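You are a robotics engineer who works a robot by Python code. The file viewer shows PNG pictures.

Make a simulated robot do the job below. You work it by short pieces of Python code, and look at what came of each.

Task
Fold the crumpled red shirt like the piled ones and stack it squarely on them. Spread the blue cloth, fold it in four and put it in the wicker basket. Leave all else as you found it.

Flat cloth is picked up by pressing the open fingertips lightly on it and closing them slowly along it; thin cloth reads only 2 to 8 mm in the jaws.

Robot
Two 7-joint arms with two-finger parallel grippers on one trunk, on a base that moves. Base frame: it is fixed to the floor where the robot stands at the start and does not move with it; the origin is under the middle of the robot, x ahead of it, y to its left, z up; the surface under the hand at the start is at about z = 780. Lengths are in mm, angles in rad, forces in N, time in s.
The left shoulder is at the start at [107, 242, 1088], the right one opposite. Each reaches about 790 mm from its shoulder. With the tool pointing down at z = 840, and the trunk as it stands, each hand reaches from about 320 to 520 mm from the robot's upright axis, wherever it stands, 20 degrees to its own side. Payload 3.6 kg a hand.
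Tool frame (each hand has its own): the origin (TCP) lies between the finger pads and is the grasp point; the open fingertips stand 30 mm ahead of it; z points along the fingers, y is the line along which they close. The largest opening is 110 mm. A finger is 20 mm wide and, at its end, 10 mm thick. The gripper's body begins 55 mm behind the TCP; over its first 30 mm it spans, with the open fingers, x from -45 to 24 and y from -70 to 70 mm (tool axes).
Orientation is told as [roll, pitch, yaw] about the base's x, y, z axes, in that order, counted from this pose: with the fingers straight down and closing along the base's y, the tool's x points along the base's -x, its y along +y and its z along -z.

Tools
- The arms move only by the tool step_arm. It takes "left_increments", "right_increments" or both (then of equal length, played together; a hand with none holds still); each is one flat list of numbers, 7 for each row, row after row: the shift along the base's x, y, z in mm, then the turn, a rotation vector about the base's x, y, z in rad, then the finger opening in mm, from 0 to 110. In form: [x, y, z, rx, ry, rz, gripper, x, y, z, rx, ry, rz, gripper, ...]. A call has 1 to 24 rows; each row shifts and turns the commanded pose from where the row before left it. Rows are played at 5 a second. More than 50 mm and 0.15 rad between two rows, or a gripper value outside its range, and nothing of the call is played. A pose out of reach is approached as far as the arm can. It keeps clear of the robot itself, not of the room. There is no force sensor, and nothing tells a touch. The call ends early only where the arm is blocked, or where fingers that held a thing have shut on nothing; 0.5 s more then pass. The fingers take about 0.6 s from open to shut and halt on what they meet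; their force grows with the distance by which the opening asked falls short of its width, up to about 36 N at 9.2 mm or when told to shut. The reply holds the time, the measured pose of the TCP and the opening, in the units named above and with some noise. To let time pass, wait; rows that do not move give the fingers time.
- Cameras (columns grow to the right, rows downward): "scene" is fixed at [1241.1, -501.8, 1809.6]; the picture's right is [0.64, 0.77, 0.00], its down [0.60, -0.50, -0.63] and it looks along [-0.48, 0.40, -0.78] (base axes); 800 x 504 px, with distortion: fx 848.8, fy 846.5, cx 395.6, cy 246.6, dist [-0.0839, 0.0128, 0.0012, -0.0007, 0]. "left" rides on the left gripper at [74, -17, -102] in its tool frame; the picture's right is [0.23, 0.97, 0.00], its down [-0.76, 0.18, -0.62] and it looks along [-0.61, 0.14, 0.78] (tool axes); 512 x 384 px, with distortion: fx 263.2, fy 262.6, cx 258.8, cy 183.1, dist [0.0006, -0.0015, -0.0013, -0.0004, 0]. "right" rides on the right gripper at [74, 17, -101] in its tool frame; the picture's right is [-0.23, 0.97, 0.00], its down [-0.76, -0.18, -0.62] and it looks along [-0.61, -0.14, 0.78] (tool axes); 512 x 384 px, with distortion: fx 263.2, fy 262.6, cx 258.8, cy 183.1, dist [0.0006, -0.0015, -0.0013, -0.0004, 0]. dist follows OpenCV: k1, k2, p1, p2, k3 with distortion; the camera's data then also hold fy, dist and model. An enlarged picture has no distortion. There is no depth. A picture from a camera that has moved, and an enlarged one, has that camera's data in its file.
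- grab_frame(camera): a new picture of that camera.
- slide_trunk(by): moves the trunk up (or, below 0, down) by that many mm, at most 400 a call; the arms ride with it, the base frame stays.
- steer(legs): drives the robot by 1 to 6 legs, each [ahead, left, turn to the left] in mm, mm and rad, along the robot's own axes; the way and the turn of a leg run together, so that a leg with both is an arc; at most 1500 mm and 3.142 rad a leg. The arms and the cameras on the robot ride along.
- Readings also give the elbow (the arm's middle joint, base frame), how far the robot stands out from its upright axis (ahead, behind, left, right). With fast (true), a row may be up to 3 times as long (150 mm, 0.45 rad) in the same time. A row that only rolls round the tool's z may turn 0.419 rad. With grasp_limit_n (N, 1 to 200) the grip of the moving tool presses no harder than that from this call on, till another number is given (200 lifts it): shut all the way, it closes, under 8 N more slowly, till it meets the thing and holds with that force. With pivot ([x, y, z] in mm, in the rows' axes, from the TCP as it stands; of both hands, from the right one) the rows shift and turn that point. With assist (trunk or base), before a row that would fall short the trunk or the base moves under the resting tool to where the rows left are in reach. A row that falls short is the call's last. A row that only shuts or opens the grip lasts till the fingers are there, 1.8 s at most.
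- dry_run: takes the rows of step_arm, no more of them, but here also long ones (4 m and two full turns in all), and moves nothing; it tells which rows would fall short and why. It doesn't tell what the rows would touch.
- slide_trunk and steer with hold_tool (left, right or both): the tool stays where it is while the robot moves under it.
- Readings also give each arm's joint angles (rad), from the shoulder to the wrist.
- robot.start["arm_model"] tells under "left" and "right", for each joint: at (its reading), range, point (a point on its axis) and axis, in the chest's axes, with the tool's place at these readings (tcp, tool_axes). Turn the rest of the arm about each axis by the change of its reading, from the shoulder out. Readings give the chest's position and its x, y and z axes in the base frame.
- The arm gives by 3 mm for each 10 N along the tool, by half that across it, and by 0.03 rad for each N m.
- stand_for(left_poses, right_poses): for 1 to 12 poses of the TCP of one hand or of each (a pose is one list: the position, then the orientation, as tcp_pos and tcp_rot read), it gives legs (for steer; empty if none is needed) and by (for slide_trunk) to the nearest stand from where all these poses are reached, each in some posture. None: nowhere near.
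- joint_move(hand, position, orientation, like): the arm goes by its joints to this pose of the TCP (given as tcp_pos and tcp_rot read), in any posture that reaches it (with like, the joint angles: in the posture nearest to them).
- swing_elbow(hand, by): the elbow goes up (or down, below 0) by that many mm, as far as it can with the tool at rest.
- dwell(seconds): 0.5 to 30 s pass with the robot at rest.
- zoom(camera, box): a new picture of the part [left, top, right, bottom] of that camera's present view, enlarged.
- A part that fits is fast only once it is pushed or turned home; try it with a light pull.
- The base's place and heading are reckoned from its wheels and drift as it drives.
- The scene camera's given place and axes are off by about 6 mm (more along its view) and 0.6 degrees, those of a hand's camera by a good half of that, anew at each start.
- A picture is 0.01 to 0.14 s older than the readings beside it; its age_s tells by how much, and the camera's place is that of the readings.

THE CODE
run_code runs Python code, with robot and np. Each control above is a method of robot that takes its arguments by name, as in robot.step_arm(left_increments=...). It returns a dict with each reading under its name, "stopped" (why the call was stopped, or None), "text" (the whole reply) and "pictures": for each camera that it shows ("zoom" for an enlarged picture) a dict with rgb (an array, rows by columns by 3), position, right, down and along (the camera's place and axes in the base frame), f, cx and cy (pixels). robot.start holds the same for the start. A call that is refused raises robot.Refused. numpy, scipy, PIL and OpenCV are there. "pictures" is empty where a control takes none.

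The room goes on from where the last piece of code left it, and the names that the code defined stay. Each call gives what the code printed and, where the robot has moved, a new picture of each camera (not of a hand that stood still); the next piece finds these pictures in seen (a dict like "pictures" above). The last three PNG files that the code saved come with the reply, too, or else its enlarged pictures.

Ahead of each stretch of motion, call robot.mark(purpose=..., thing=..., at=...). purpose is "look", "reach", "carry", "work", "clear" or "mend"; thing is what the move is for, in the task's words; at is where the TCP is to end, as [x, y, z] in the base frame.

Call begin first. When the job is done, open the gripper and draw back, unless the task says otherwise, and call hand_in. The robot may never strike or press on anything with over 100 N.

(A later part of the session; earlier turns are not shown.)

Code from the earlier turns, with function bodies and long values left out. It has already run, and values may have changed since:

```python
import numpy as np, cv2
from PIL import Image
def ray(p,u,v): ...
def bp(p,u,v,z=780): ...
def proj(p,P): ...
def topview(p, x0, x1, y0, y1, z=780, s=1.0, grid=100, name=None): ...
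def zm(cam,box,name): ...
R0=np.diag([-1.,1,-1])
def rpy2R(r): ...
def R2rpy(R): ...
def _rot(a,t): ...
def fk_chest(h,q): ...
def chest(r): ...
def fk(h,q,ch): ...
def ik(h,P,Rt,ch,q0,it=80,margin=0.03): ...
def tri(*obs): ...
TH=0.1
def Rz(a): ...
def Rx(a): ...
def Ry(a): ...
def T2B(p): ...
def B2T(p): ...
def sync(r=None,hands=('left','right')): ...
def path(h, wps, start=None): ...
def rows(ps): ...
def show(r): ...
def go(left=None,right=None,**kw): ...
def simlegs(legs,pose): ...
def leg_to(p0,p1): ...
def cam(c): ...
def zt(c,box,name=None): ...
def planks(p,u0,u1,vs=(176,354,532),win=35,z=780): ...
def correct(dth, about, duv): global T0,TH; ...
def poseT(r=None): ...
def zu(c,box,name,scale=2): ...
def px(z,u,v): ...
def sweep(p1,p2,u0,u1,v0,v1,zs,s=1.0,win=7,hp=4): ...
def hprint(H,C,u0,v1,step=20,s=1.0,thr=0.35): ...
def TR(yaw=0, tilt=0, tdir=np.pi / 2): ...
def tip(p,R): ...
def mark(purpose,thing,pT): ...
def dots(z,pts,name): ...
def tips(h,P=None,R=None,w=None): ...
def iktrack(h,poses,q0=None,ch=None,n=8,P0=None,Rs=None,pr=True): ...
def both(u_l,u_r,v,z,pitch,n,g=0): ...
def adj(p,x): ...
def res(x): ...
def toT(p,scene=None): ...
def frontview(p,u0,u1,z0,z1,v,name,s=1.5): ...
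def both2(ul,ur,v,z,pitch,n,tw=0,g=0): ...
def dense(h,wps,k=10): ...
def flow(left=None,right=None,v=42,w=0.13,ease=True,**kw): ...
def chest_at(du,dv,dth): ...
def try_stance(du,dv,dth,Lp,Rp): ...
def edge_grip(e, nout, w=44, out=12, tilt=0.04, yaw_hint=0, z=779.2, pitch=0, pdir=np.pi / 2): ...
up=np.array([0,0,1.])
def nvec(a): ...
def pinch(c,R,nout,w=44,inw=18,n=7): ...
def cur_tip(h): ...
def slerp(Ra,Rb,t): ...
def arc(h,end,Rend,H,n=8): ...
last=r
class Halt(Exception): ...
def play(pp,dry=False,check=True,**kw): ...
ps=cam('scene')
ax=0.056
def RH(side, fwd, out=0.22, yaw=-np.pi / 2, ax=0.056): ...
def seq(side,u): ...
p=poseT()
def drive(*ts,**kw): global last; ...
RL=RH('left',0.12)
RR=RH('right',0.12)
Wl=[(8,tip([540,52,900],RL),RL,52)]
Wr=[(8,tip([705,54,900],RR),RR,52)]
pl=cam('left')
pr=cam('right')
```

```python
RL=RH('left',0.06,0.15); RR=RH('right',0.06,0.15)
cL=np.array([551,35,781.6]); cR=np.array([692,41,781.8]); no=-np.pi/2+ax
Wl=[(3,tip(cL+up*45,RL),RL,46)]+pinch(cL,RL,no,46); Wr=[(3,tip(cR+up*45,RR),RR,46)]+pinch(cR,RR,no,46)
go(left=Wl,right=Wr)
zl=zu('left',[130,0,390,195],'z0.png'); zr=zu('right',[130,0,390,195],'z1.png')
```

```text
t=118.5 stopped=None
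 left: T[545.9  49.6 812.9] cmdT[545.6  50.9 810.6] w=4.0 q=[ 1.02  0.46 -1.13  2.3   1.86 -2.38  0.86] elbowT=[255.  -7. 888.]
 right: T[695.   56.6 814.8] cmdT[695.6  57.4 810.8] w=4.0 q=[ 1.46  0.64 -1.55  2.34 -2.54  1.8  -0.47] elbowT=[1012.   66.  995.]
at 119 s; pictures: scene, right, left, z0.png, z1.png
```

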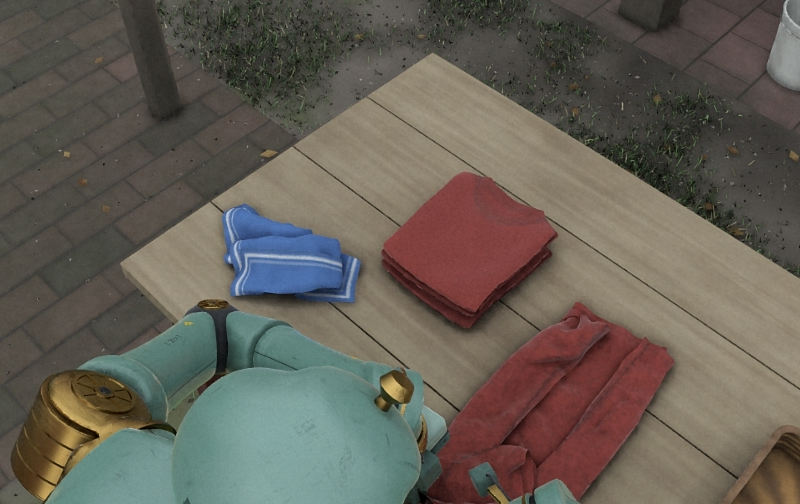

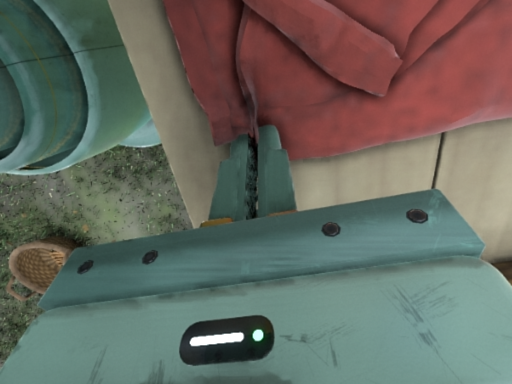

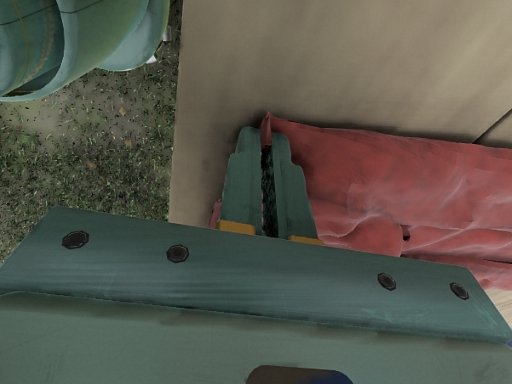

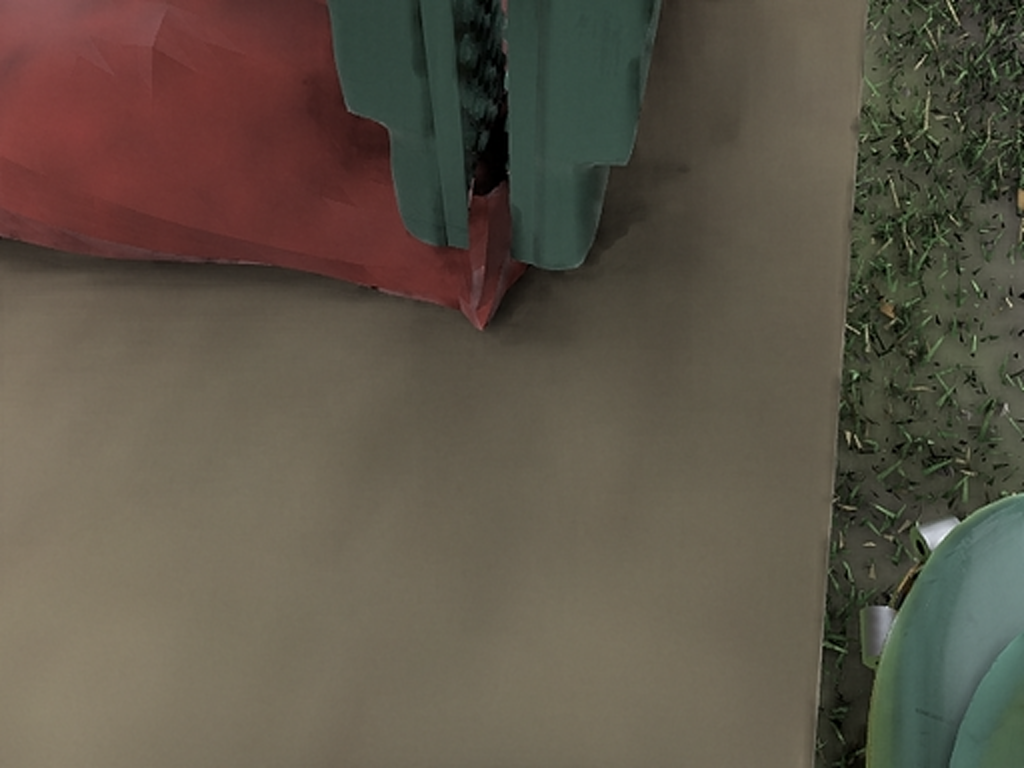

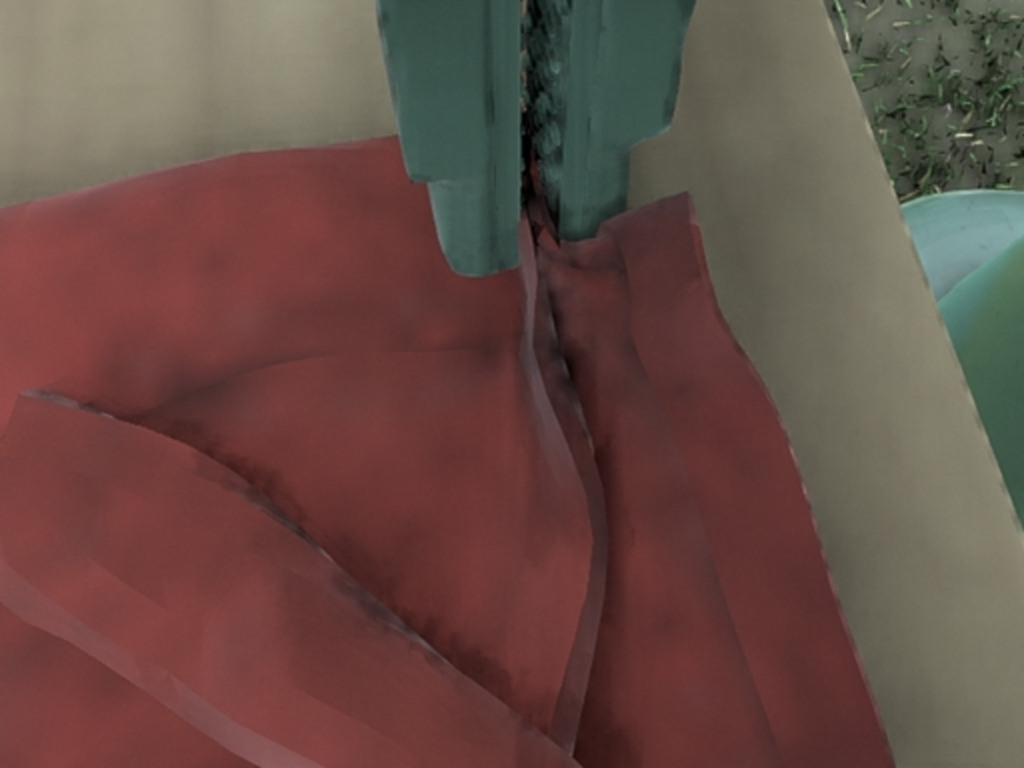

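```python
ReL=RH('left',0.25,0.15); ReR=RH('right',0.25,0.15)
Wl=arc('left',[529,394,803],ReL,140,n=10); Wr=arc('right',[671,410,801],ReR,143,n=10)
mark('work','red shirt (fold in half)',[600,395,832])
flow(left=Wl,right=Wr,v=30)
pl=cam('left'); pr=cam('right'); ps=cam('scene')
Image.fromarray(np.hstack([topview(p_,470,740,180,480,z=792,s=1.9,grid=50) for p_ in (pl,pr,ps)])).save('t0.png')
zs=zu('scene',[460,260,720,480],'z2.png',1.5)
```

```text
t=122.5 stopped=None
 left: T[525.2 386.8 832.3] cmdT[524.9 386.4 831.7] w=3.8 q=[ 1.36  0.   -0.7   0.86  1.22 -1.83 -0.48] elbowT=[383.  76. 971.]
 right: T[675.6 403.2 830. ] cmdT[675.9 402.9 829.7] w=3.8 q=[ 1.63  0.14 -1.42  0.78 -2.23  1.46 -1.39] elbowT=[ 863.  116. 1033.]
at 123 s; pictures: scene, right, left, t0.png, z2.png
```

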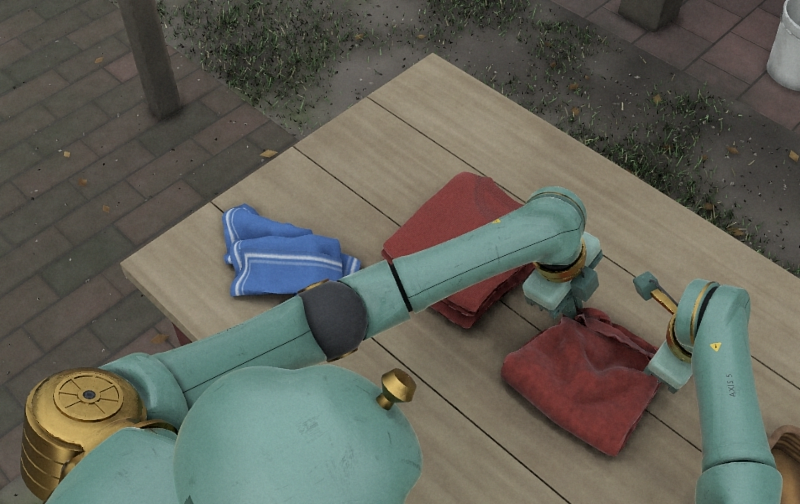

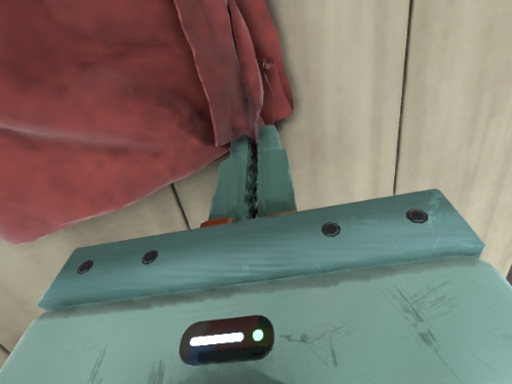

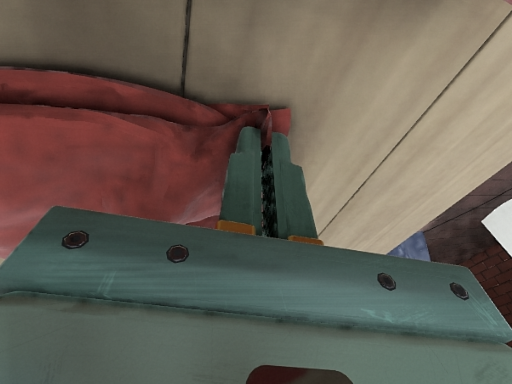

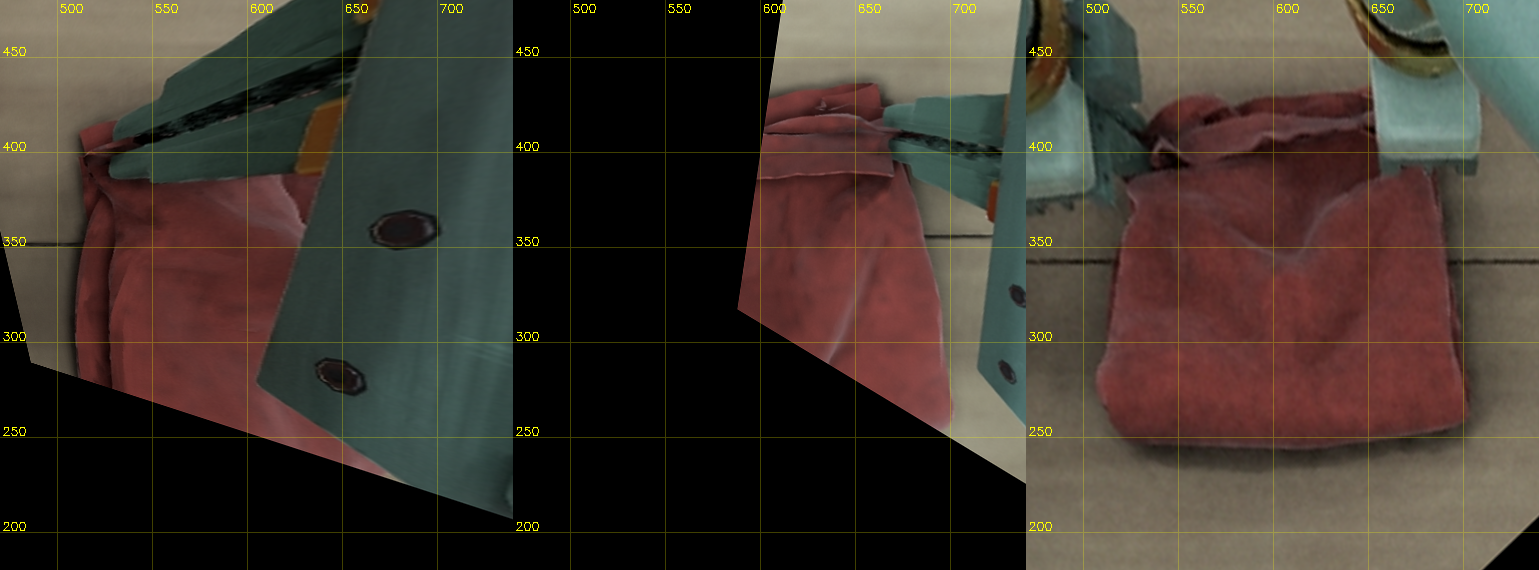

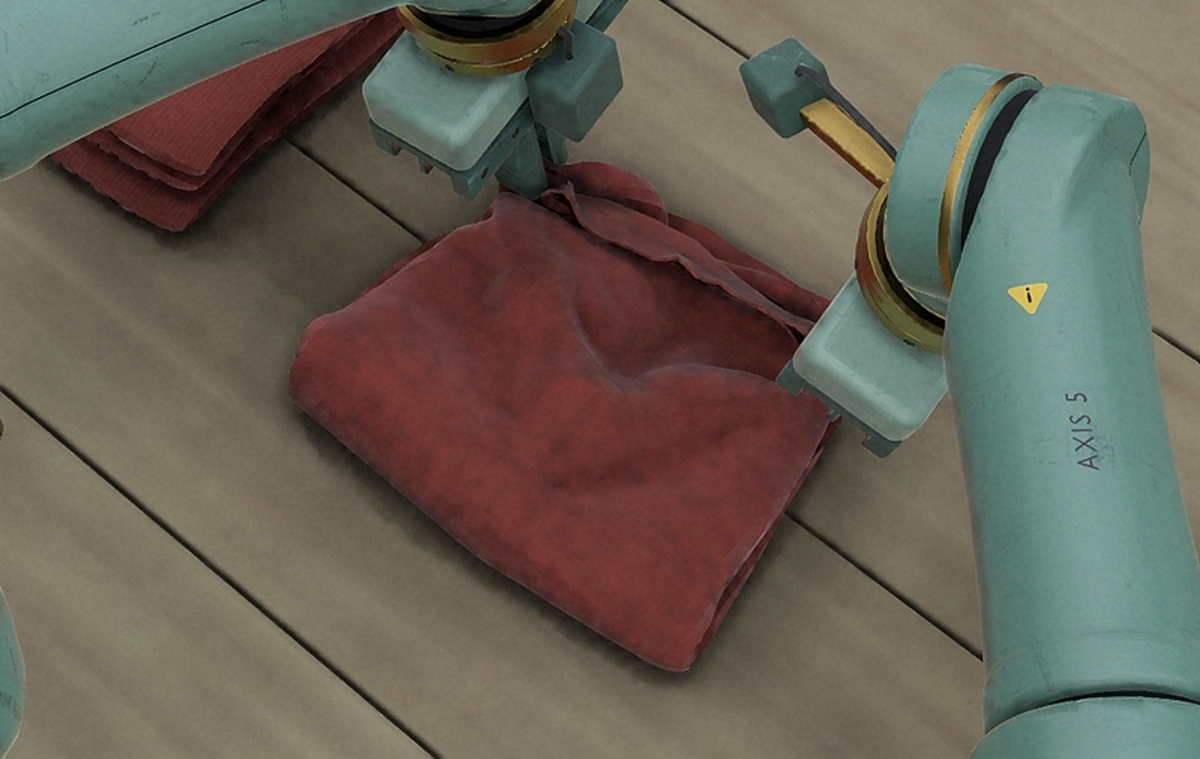

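```python
mark('clear','red shirt',[600,440,900])
def RL_(f,o=0.15): return RH('left',f,o)
def RR_(f,o=0.15): return RH('right',f,o)
Wl=[(2,tip([528,403,803],RL_(0.3)),RL_(0.3),0),(2,tip([529,414,808],RL_(0.36)),RL_(0.36),24),(4,tip([540,462,809],RL_(0.56)),RL_(0.56),28),(3,tip([525,445,880],RL_(0.5)),RL_(0.5),40)]
Wr=[(2,tip([671,419,801],RR_(0.3)),RR_(0.3),0),(2,tip([668,430,806],RR_(0.36)),RR_(0.36),24),(4,tip([654,476,807],RR_(0.58,0.25)),RR_(0.58,0.25),28),(3,tip([680,455,880],RR_(0.5)),RR_(0.5),40)]
go(left=Wl,right=Wr)
zs=zu('scene',[460,260,720,480],'z2.png',1.5)
```

```text
t=125.4 stopped=None
 left: T[521.8 430.6 905.9] cmdT[521.3 430.6 906. ] w=39.8 q=[ 1.45  0.02 -0.7   0.9   1.08 -1.68 -0.55] elbowT=[378.  85. 996.]
 right: T[685.3 441.4 905.6] cmdT[685.3 441.1 906. ] w=39.8 q=[ 1.7   0.22 -1.37  0.92 -2.34  1.36 -1.3 ] elbowT=[ 888.  117. 1058.]
at 125 s; pictures: scene, right, left, z2.png
```

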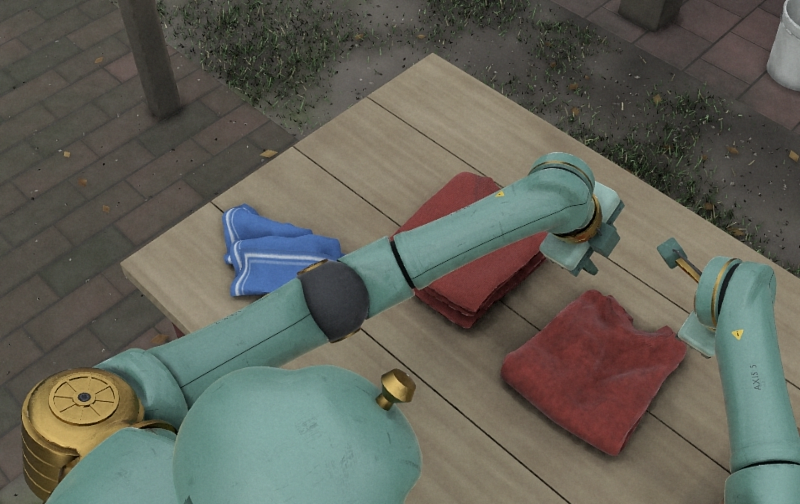

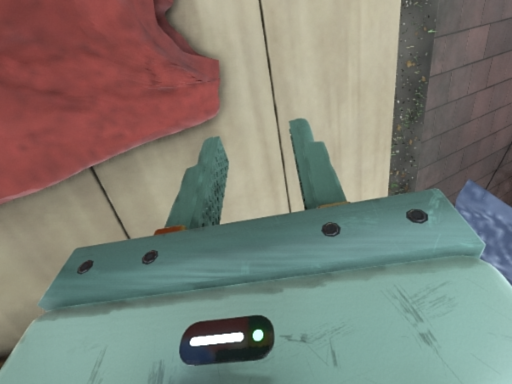

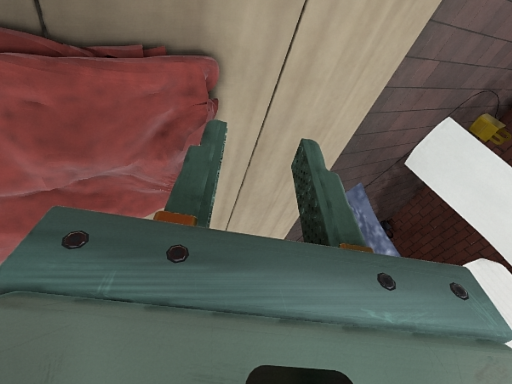

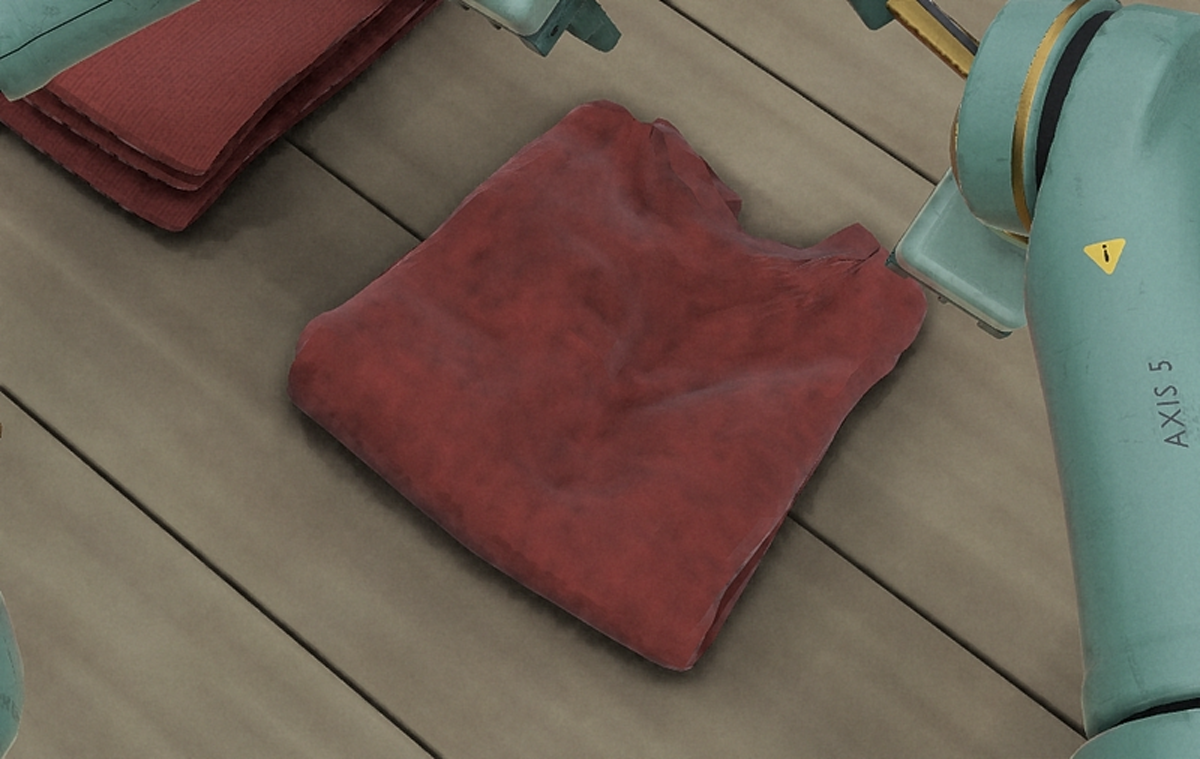

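```python
zs=zu('scene',[490,275,700,470],'z2.png',1.5); topview(zs,470,740,200,500,z=798,s=3,grid=20,name='t0.png')
zs2=zu('scene',[580,275,700,365],'z1.png',1.5)
```

```text
at 125 s; pictures: z2.png, t0.png, z1.png
```

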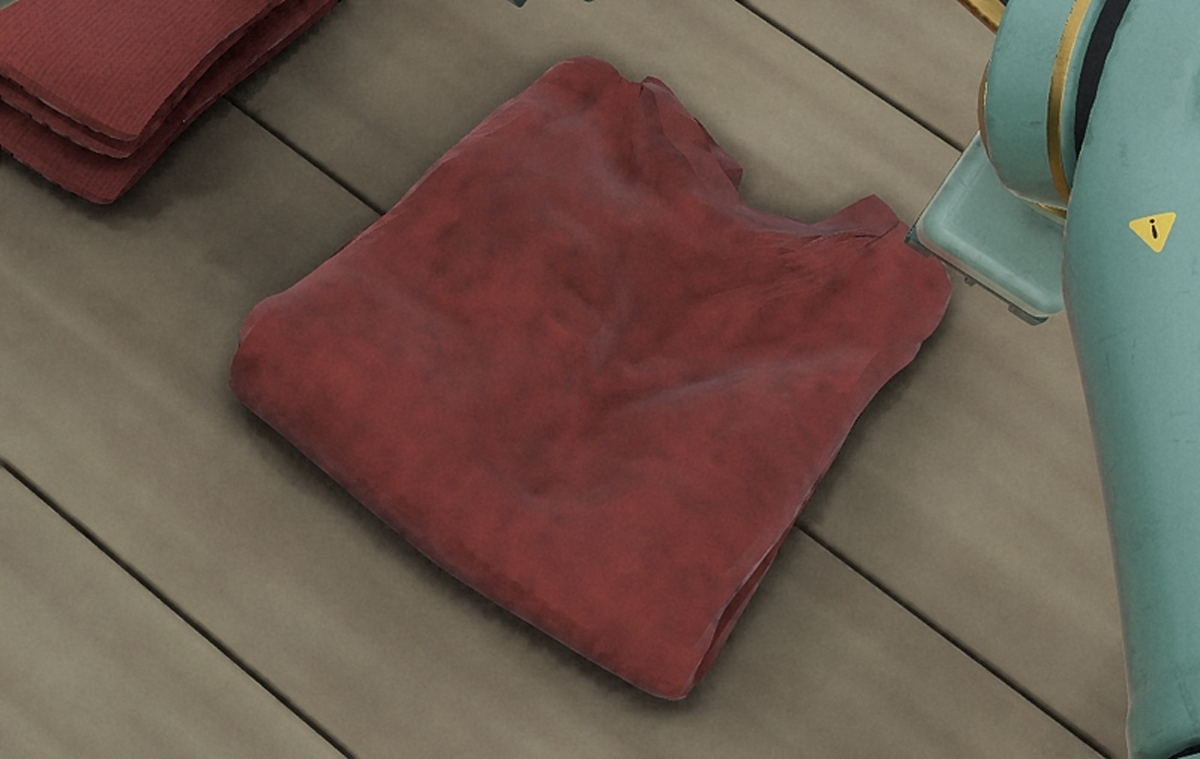

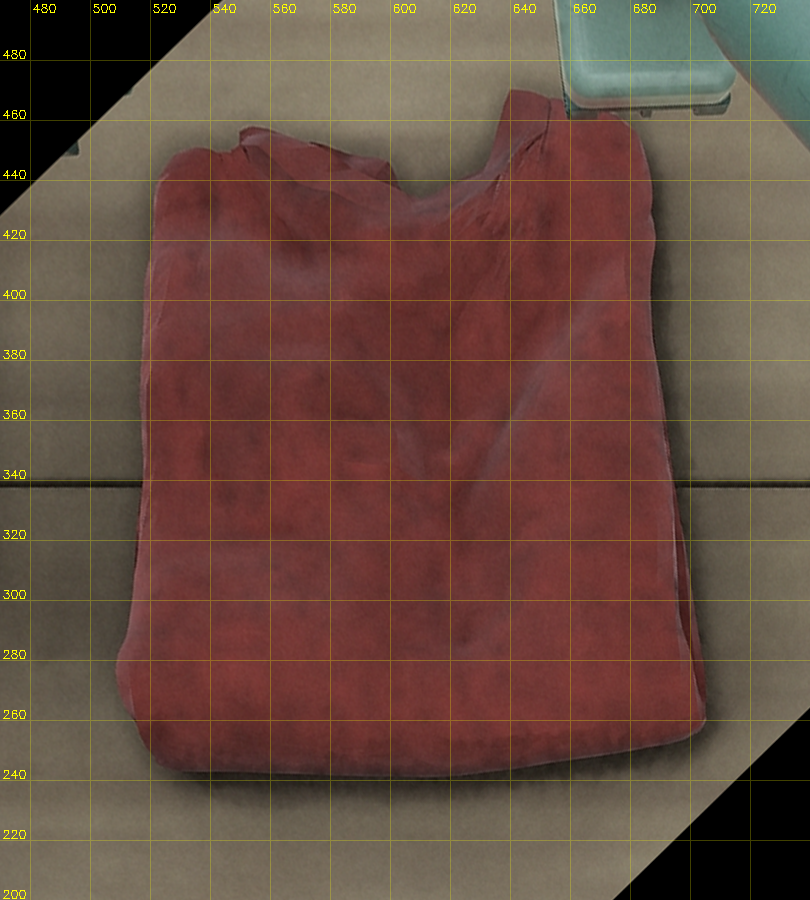

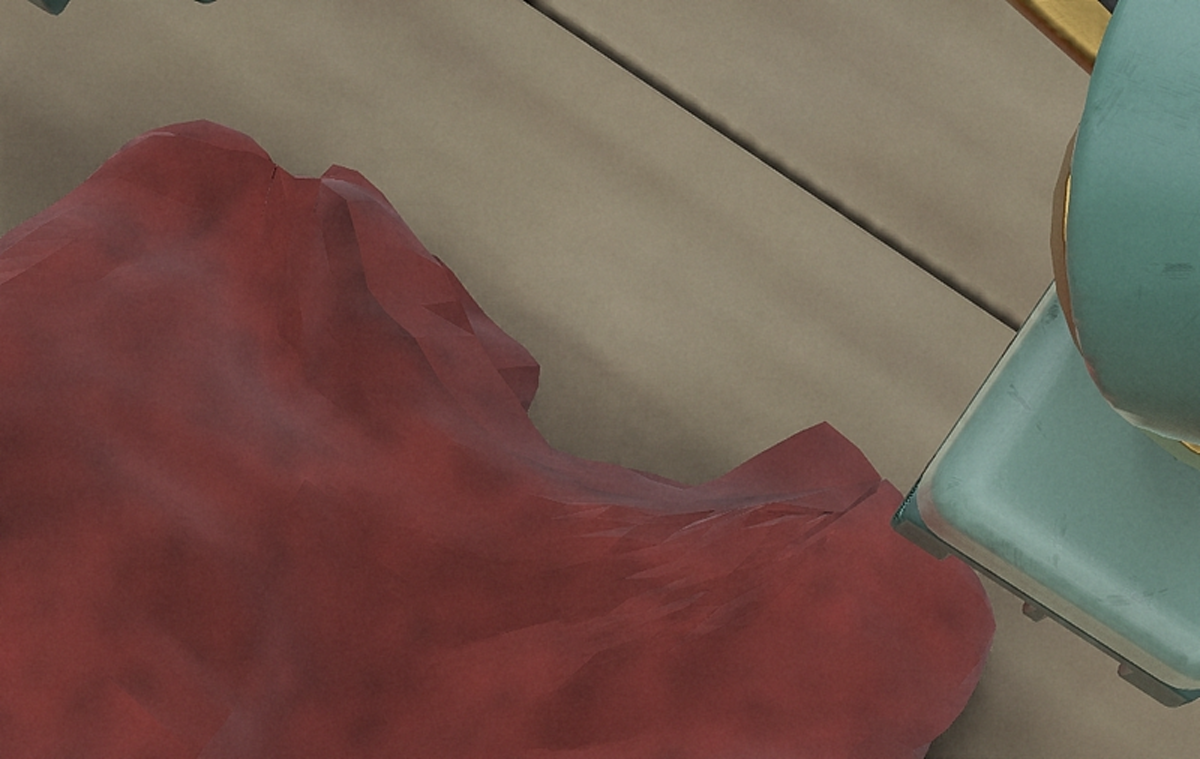

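```python
mark('reach','folded red shirt',[610,262,815])
drive((500,-272,np.pi/2+0.04))
pl=cam('left'); pl_pile=pl
print('left',planks(pl,300,1000,vs=(176,350,523)))
topview(pl,220,520,250,550,z=822,s=2.5,grid=20,name='t1.png')
RL=RH('left',0.16,0.15,ax=0.0); RR=RH('right',0.16,0.15,ax=0.12)
cL=np.array([540,252,785.]); cR=np.array([682,260,785.])
flow(left=[(8,tip(cL+up*95+[-6,0,0],RL),RL,52)],right=[(8,tip(cR+up*95+[6,0,0],RR),RR,52)])
pl=cam('left'); pr=cam('right')
print('left',planks(pl,400,1200,vs=(176,350))); print('right',planks(pr,600,1200,vs=(176,350)))
Image.fromarray(np.hstack([topview(p_,490,730,190,350,z=795,s=3,grid=20) for p_ in (pl,pr)])).save('t0.png')
zl=zu('left',[130,0,390,195],'z0.png')
```

```text
drive None [ 509.04  -273.565    1.608] []
left {523: (420, np.float64(524.6), np.float64(-0.0039), 14, np.float64(371.0), np.float64(467.0))}
t=129.6 stopped=None
 left: T[529.7 246.6 910.2] cmdT[529.5 247.3 909.3] w=52.9 q=[ 1.36  0.04 -1.    1.63  1.9  -2.43  0.58] elbowT=[262. 117. 965.]
 right: T[693.7 255.1 909.5] cmdT[693.  255.8 909.3] w=52.9 q=[ 1.71  0.92 -1.42  1.97 -2.18  1.73 -1.15] elbowT=[ 967.   70. 1070.]
left {176: (579, np.float64(178.6), np.float64(0.0009), 25, np.float64(507.0), np.float64(651.0)), 350: (665, np.float64(351.8), np.float64(-0.0087), 21, np.float64(471.0), np.float64(807.0))}
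right {176: (671, np.float64(177.7), np.float64(0.0056), 23, np.float64(605.0), np.float64(737.0))}
at 130 s; pictures: scene, right, left, t1.png, t0.png, z0.png
```

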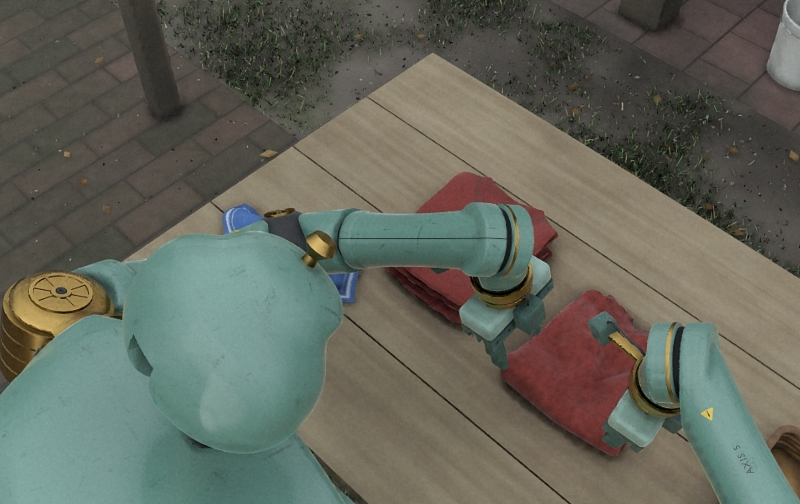

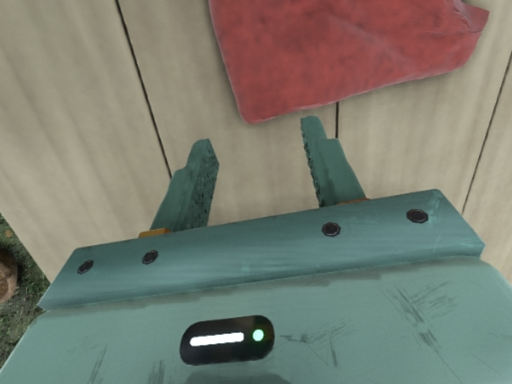

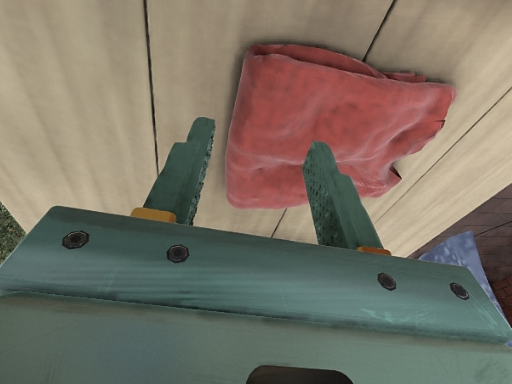

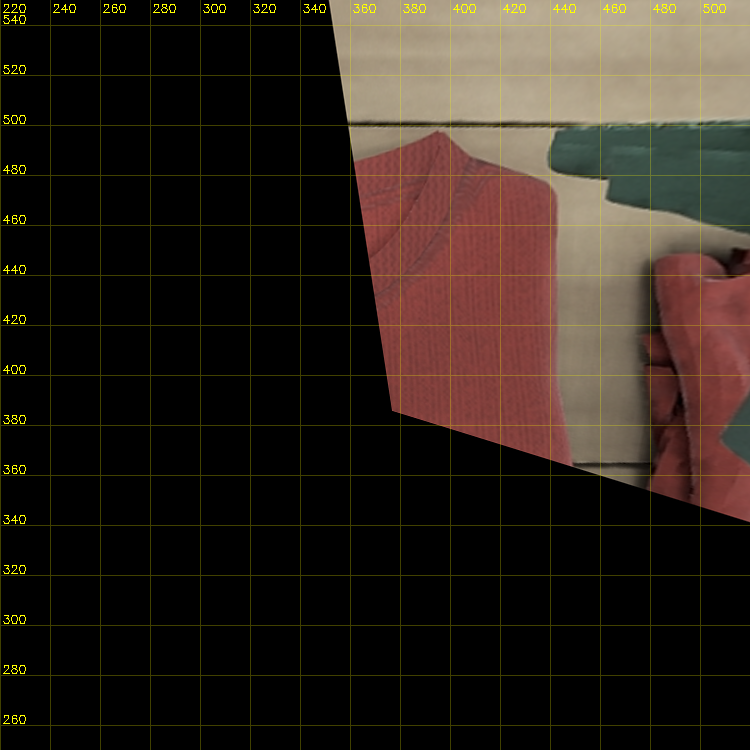

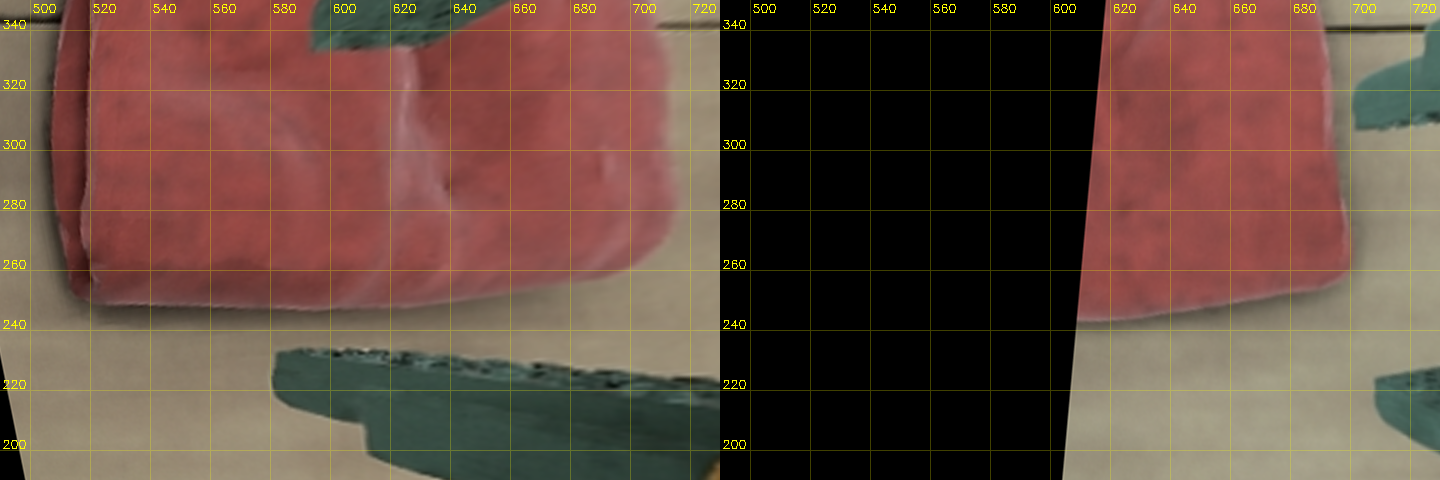

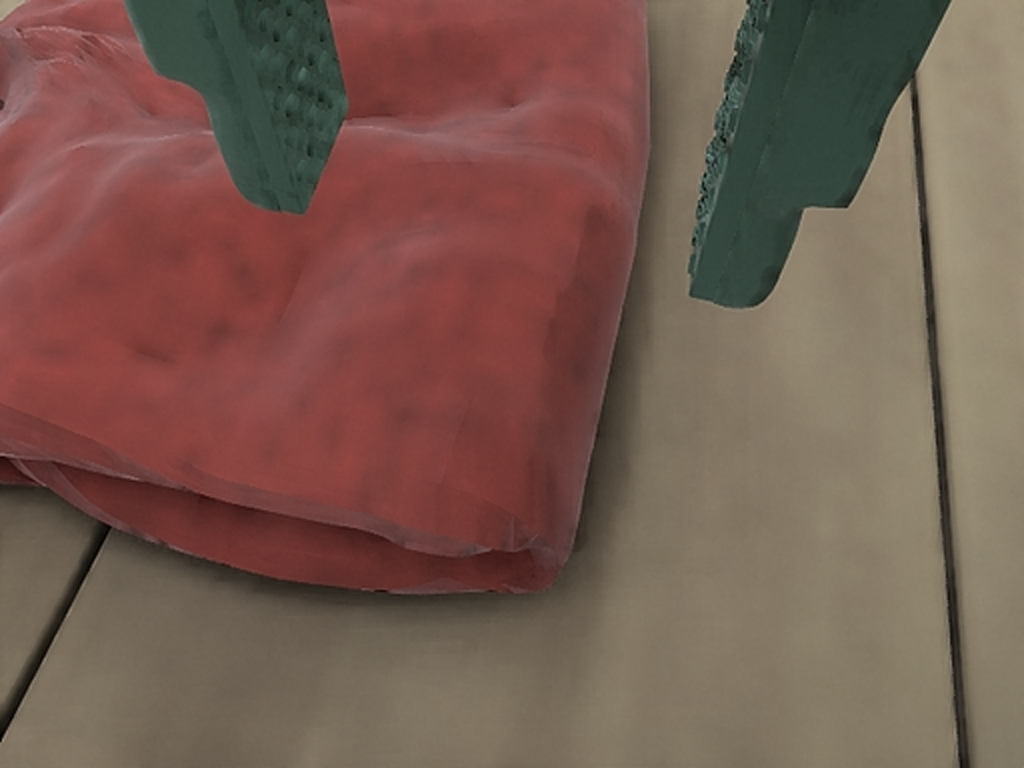

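```python
cL=np.array([537,260,785.2]); cR=np.array([681,265,785.4])
def pinch2(c,R,nout,w=46,inw=17,n=7,dz=1.5):
    return [(2,tip(c+up*40,R),R,w),(2,tip(c+up*12,R),R,w),(2,tip(c,R),R,w),(n,tip(c-nvec(nout)*inw-up*dz,R),R,0),(1,None,None,0)]
go(left=pinch2(cL,RL,-np.pi/2),right=pinch2(cR,RR,-np.pi/2+0.12))
zl=zu('left',[130,0,390,195],'z0.png'); zr=zu('right',[130,0,390,195],'z1.png')
```

```text
t=133.3 stopped=None
 left: T[532.6 270.4 815.6] cmdT[532.5 272.3 813. ] w=7.8 q=[ 1.14 -0.01 -0.95  1.47  1.47 -2.19  0.21] elbowT=[278.  85. 907.]
 right: T[683.8 276.6 816.5] cmdT[684.  277.7 813.2] w=7.3 q=[ 1.53  0.84 -1.47  1.83 -2.27  1.53 -1.11] elbowT=[ 949.   78. 1025.]
at 133 s; pictures: scene, right, left, z0.png, z1.png
```

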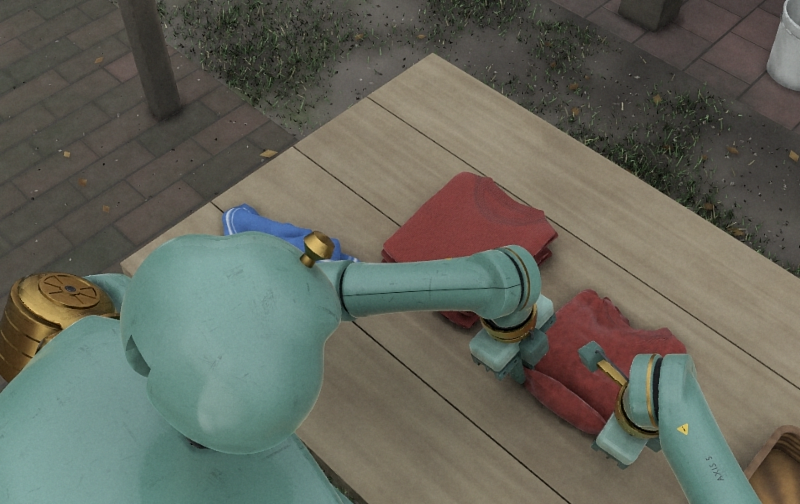

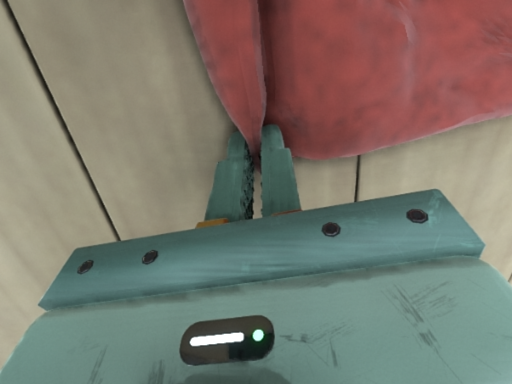

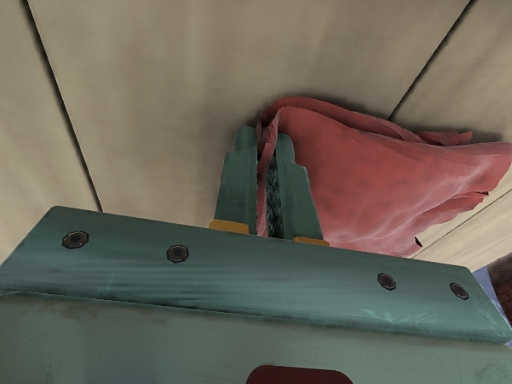

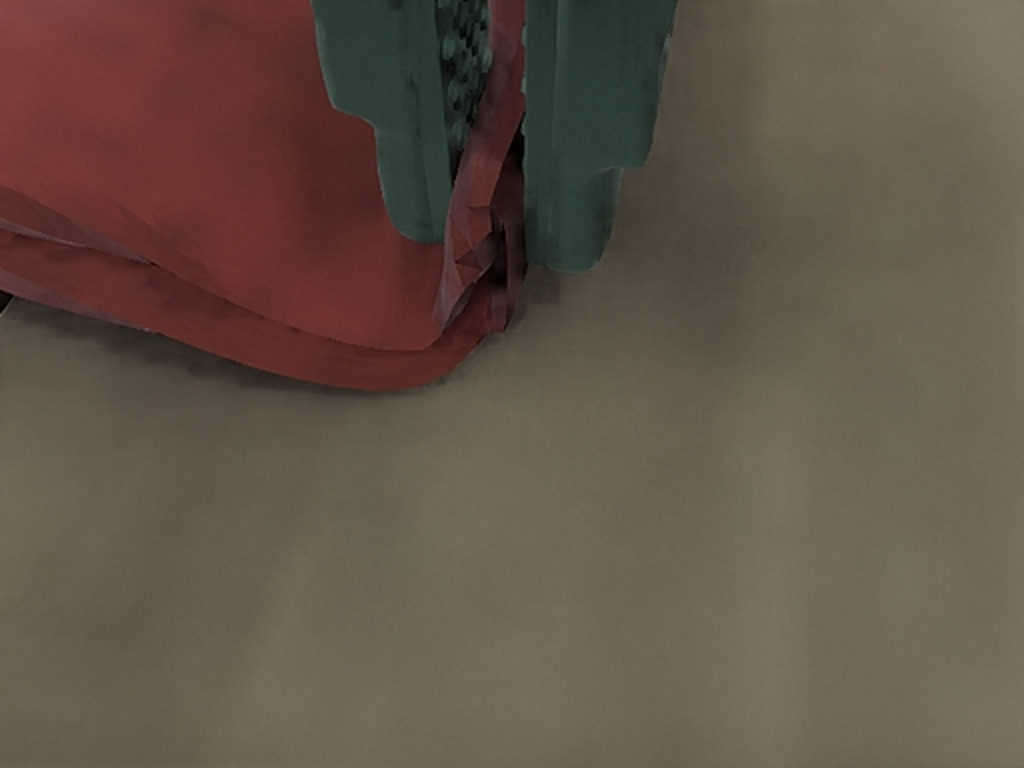

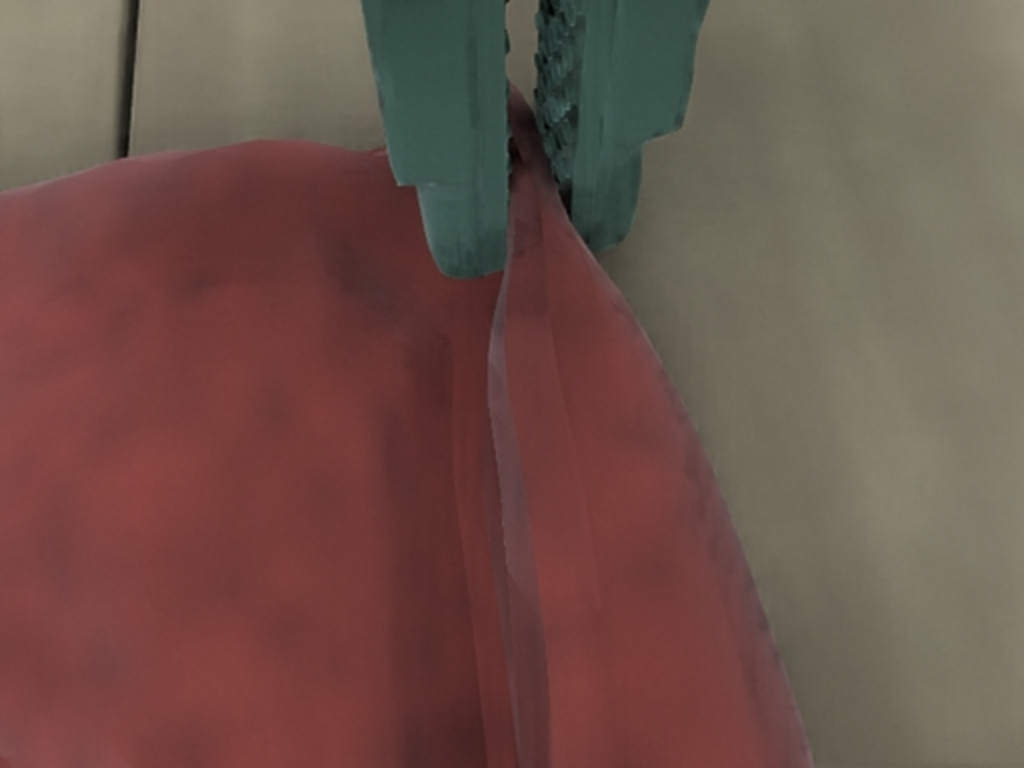

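```python
pL0=cur_tip('left'); pR0=cur_tip('right'); print(pL0,pR0)
def pair(uc,v,z,f,rot,n,g=0,o=0.15):
    d=Rz(rot)@((pR0-pL0)*[1,1,0]/2); c=np.array([uc,v,z])
    Rl=RH('left',f,o,ax=0.0+rot); Rr=RH('right',f,o,ax=0.12+rot)
    return (n,tip(c-d,Rl),Rl,g),(n,tip(c+d,Rr),Rr,g)
uc0=(pL0[0]+pR0[0])/2
W1=[pair(uc0,300,840,0.18,0,3),pair(uc0-3,370,950,0.3,0,4),pair(uc0-20,430,1030,0.45,0,3),pair(500,480,1060,0.65,0.01,4),pair(343,520,1056,0.85,0.02,5)]
W2=[pair(344,497,1018,0.82,0.02,2),pair(346,452,972,0.75,0.02,2),pair(349,388,910,0.65,0.02,3),pair(352,335,864,0.6,0.02,3),pair(353,304,840,0.6,0.02,3)]
iktrack('left',[(w[0][1],w[0][2]) for w in W1+W2]); iktrack('right',[(w[1][1],w[1][2]) for w in W1+W2])
r=flow(left=[w[0] for w in W1+W2],right=[w[1] for w in W1+W2],v=30,dry=True)
```

```text
[537.  277.  783.7] [678.96489248 281.87774681 783.9       ]
left [533. 292. 869.] err [0.12 0.  ] q [ 1.27 -0.04 -0.91  1.41  1.59 -2.28  0.25] elbow [286. 104. 942.]
left [530. 359. 978.] err [0.02 0.  ] q [ 1.54 -0.13 -0.8   1.14  1.58 -2.28  0.1 ] elbow [ 311.  131. 1024.]
left [ 513.  415. 1057.] err [0.29 0.  ] q [ 1.75 -0.17 -0.74  0.87  1.41 -2.09 -0.19] elbow [ 322.  136. 1089.]
left [ 425.  459. 1084.] err [0.22 0.  ] q [ 1.72  0.03 -0.72  1.01  1.29 -1.92 -0.39] elbow [ 260.  141. 1080.]
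left [ 268.  494. 1076.] err [0.01 0.  ] q [ 1.59  0.34 -0.63  1.14  1.2  -1.63 -0.75] elbow [ 162.  122. 1044.]
left [ 269.  471. 1038.] err [0.03 0.  ] q [ 1.48  0.4  -0.63  1.31  1.21 -1.67 -0.66] elbow [ 145.  109. 1013.]
left [271. 428. 994.] err [0.03 0.  ] q [ 1.34  0.49 -0.64  1.53  1.28 -1.77 -0.52] elbow [122.  86. 979.]
left [274. 366. 934.] err [0.07 0.  ] q [ 1.17  0.6  -0.66  1.78  1.35 -1.85 -0.35] elbow [ 93.  50. 945.]
left [277. 314. 888.] err [0.08 0.  ] q [ 1.02  0.68 -0.67  1.96  1.34 -1.84 -0.24] elbow [ 72.  14. 923.]
left [278. 283. 864.] err [0.05 0.  ] q [ 0.91  0.74 -0.67  2.08  1.28 -1.81 -0.21] elbow [ 60. -11. 911.]
right [684. 298. 869.] err [0.09 0.  ] q [ 1.64  0.81 -1.45  1.78 -2.22  1.63 -1.19] elbow [ 943.   88. 1052.]
right [681. 364. 978.] err [0. 0.] q [ 1.86  0.71 -1.41  1.54 -2.17  1.73 -1.37] elbow [ 916.  110. 1103.]
right [ 665.  420. 1057.] err [0.27 0.  ] q [ 1.98  0.56 -1.38  1.28 -2.18  1.71 -1.47] elbow [ 876.  127. 1139.]
right [ 578.  466. 1084.] err [0.29 0.  ] q [ 1.98  0.31 -1.35  1.08 -2.29  1.52 -1.37] elbow [ 803.  150. 1144.]
right [ 421.  502. 1076.] err [0.17 0.  ] q [ 1.96 -0.24 -1.3   0.43 -2.38  1.17 -1.32] elbow [ 632.  135. 1139.]
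right [ 422.  480. 1038.] err [0.16 0.  ] q [ 1.89 -0.09 -1.38  0.78 -2.47  1.25 -1.13] elbow [ 676.  151. 1116.]
right [424. 436. 994.] err [0.11 0.  ] q [ 1.83  0.03 -1.44  1.09 -2.54  1.35 -0.96] elbow [ 712.  158. 1097.]
right [427. 375. 934.] err [0.06 0.  ] q [ 1.76  0.11 -1.5   1.37 -2.6   1.45 -0.8 ] elbow [ 740.  160. 1072.]
right [430. 323. 888.] err [0.05 0.  ] q [ 1.69  0.16 -1.56  1.57 -2.68  1.51 -0.66] elbow [ 755.  158. 1050.]
right [431. 292. 864.] err [0.03 0.  ] q [ 1.66  0.18 -1.61  1.68 -2.76  1.54 -0.56] elbow [ 761.  156. 1038.]
left rows 30 max step 29.6 0.067
right rows 30 max step 29.6 0.067
DRY: every row is in reach
at 133 s; pictures: scene
```

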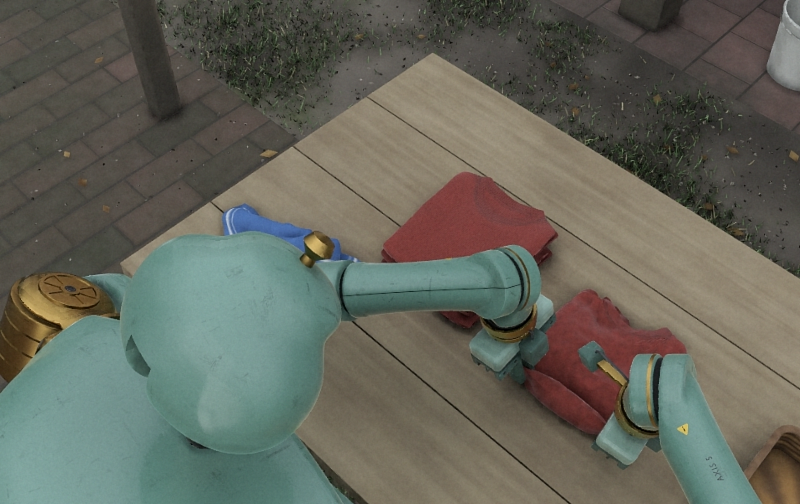

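```python
W1[-1]=pair(343,500,1056,0.85,0.02,5)
mark('carry','folded red shirt',[353,287,864])
flow(left=[w[0] for w in W1],right=[w[1] for w in W1],v=32)
zs=zu('scene',[380,40,680,300],'z2.png',1.5)
pl=cam('left'); pr=cam('right')
zl=zu('left',[0,0,300,225],'z0.png'); zr=zu('right',[0,0,300,225],'z1.png')
```

```text
t=137.8 stopped=None
 left: T[ 266.8  474.  1075.5] cmdT[ 268.   473.8 1075.6] w=7.4 q=[ 1.54  0.39 -0.61  1.29  1.24 -1.71 -0.66] elbowT=[ 148.  116. 1031.]
 right: T[ 421.6  482.1 1075.3] cmdT[ 421.5  482.4 1075.6] w=7.0 q=[ 1.96 -0.1  -1.36  0.76 -2.46  1.27 -1.15] elbowT=[ 673.  149. 1135.]
at 139 s; pictures: scene, right, left, z2.png, z0.png, z1.png
```

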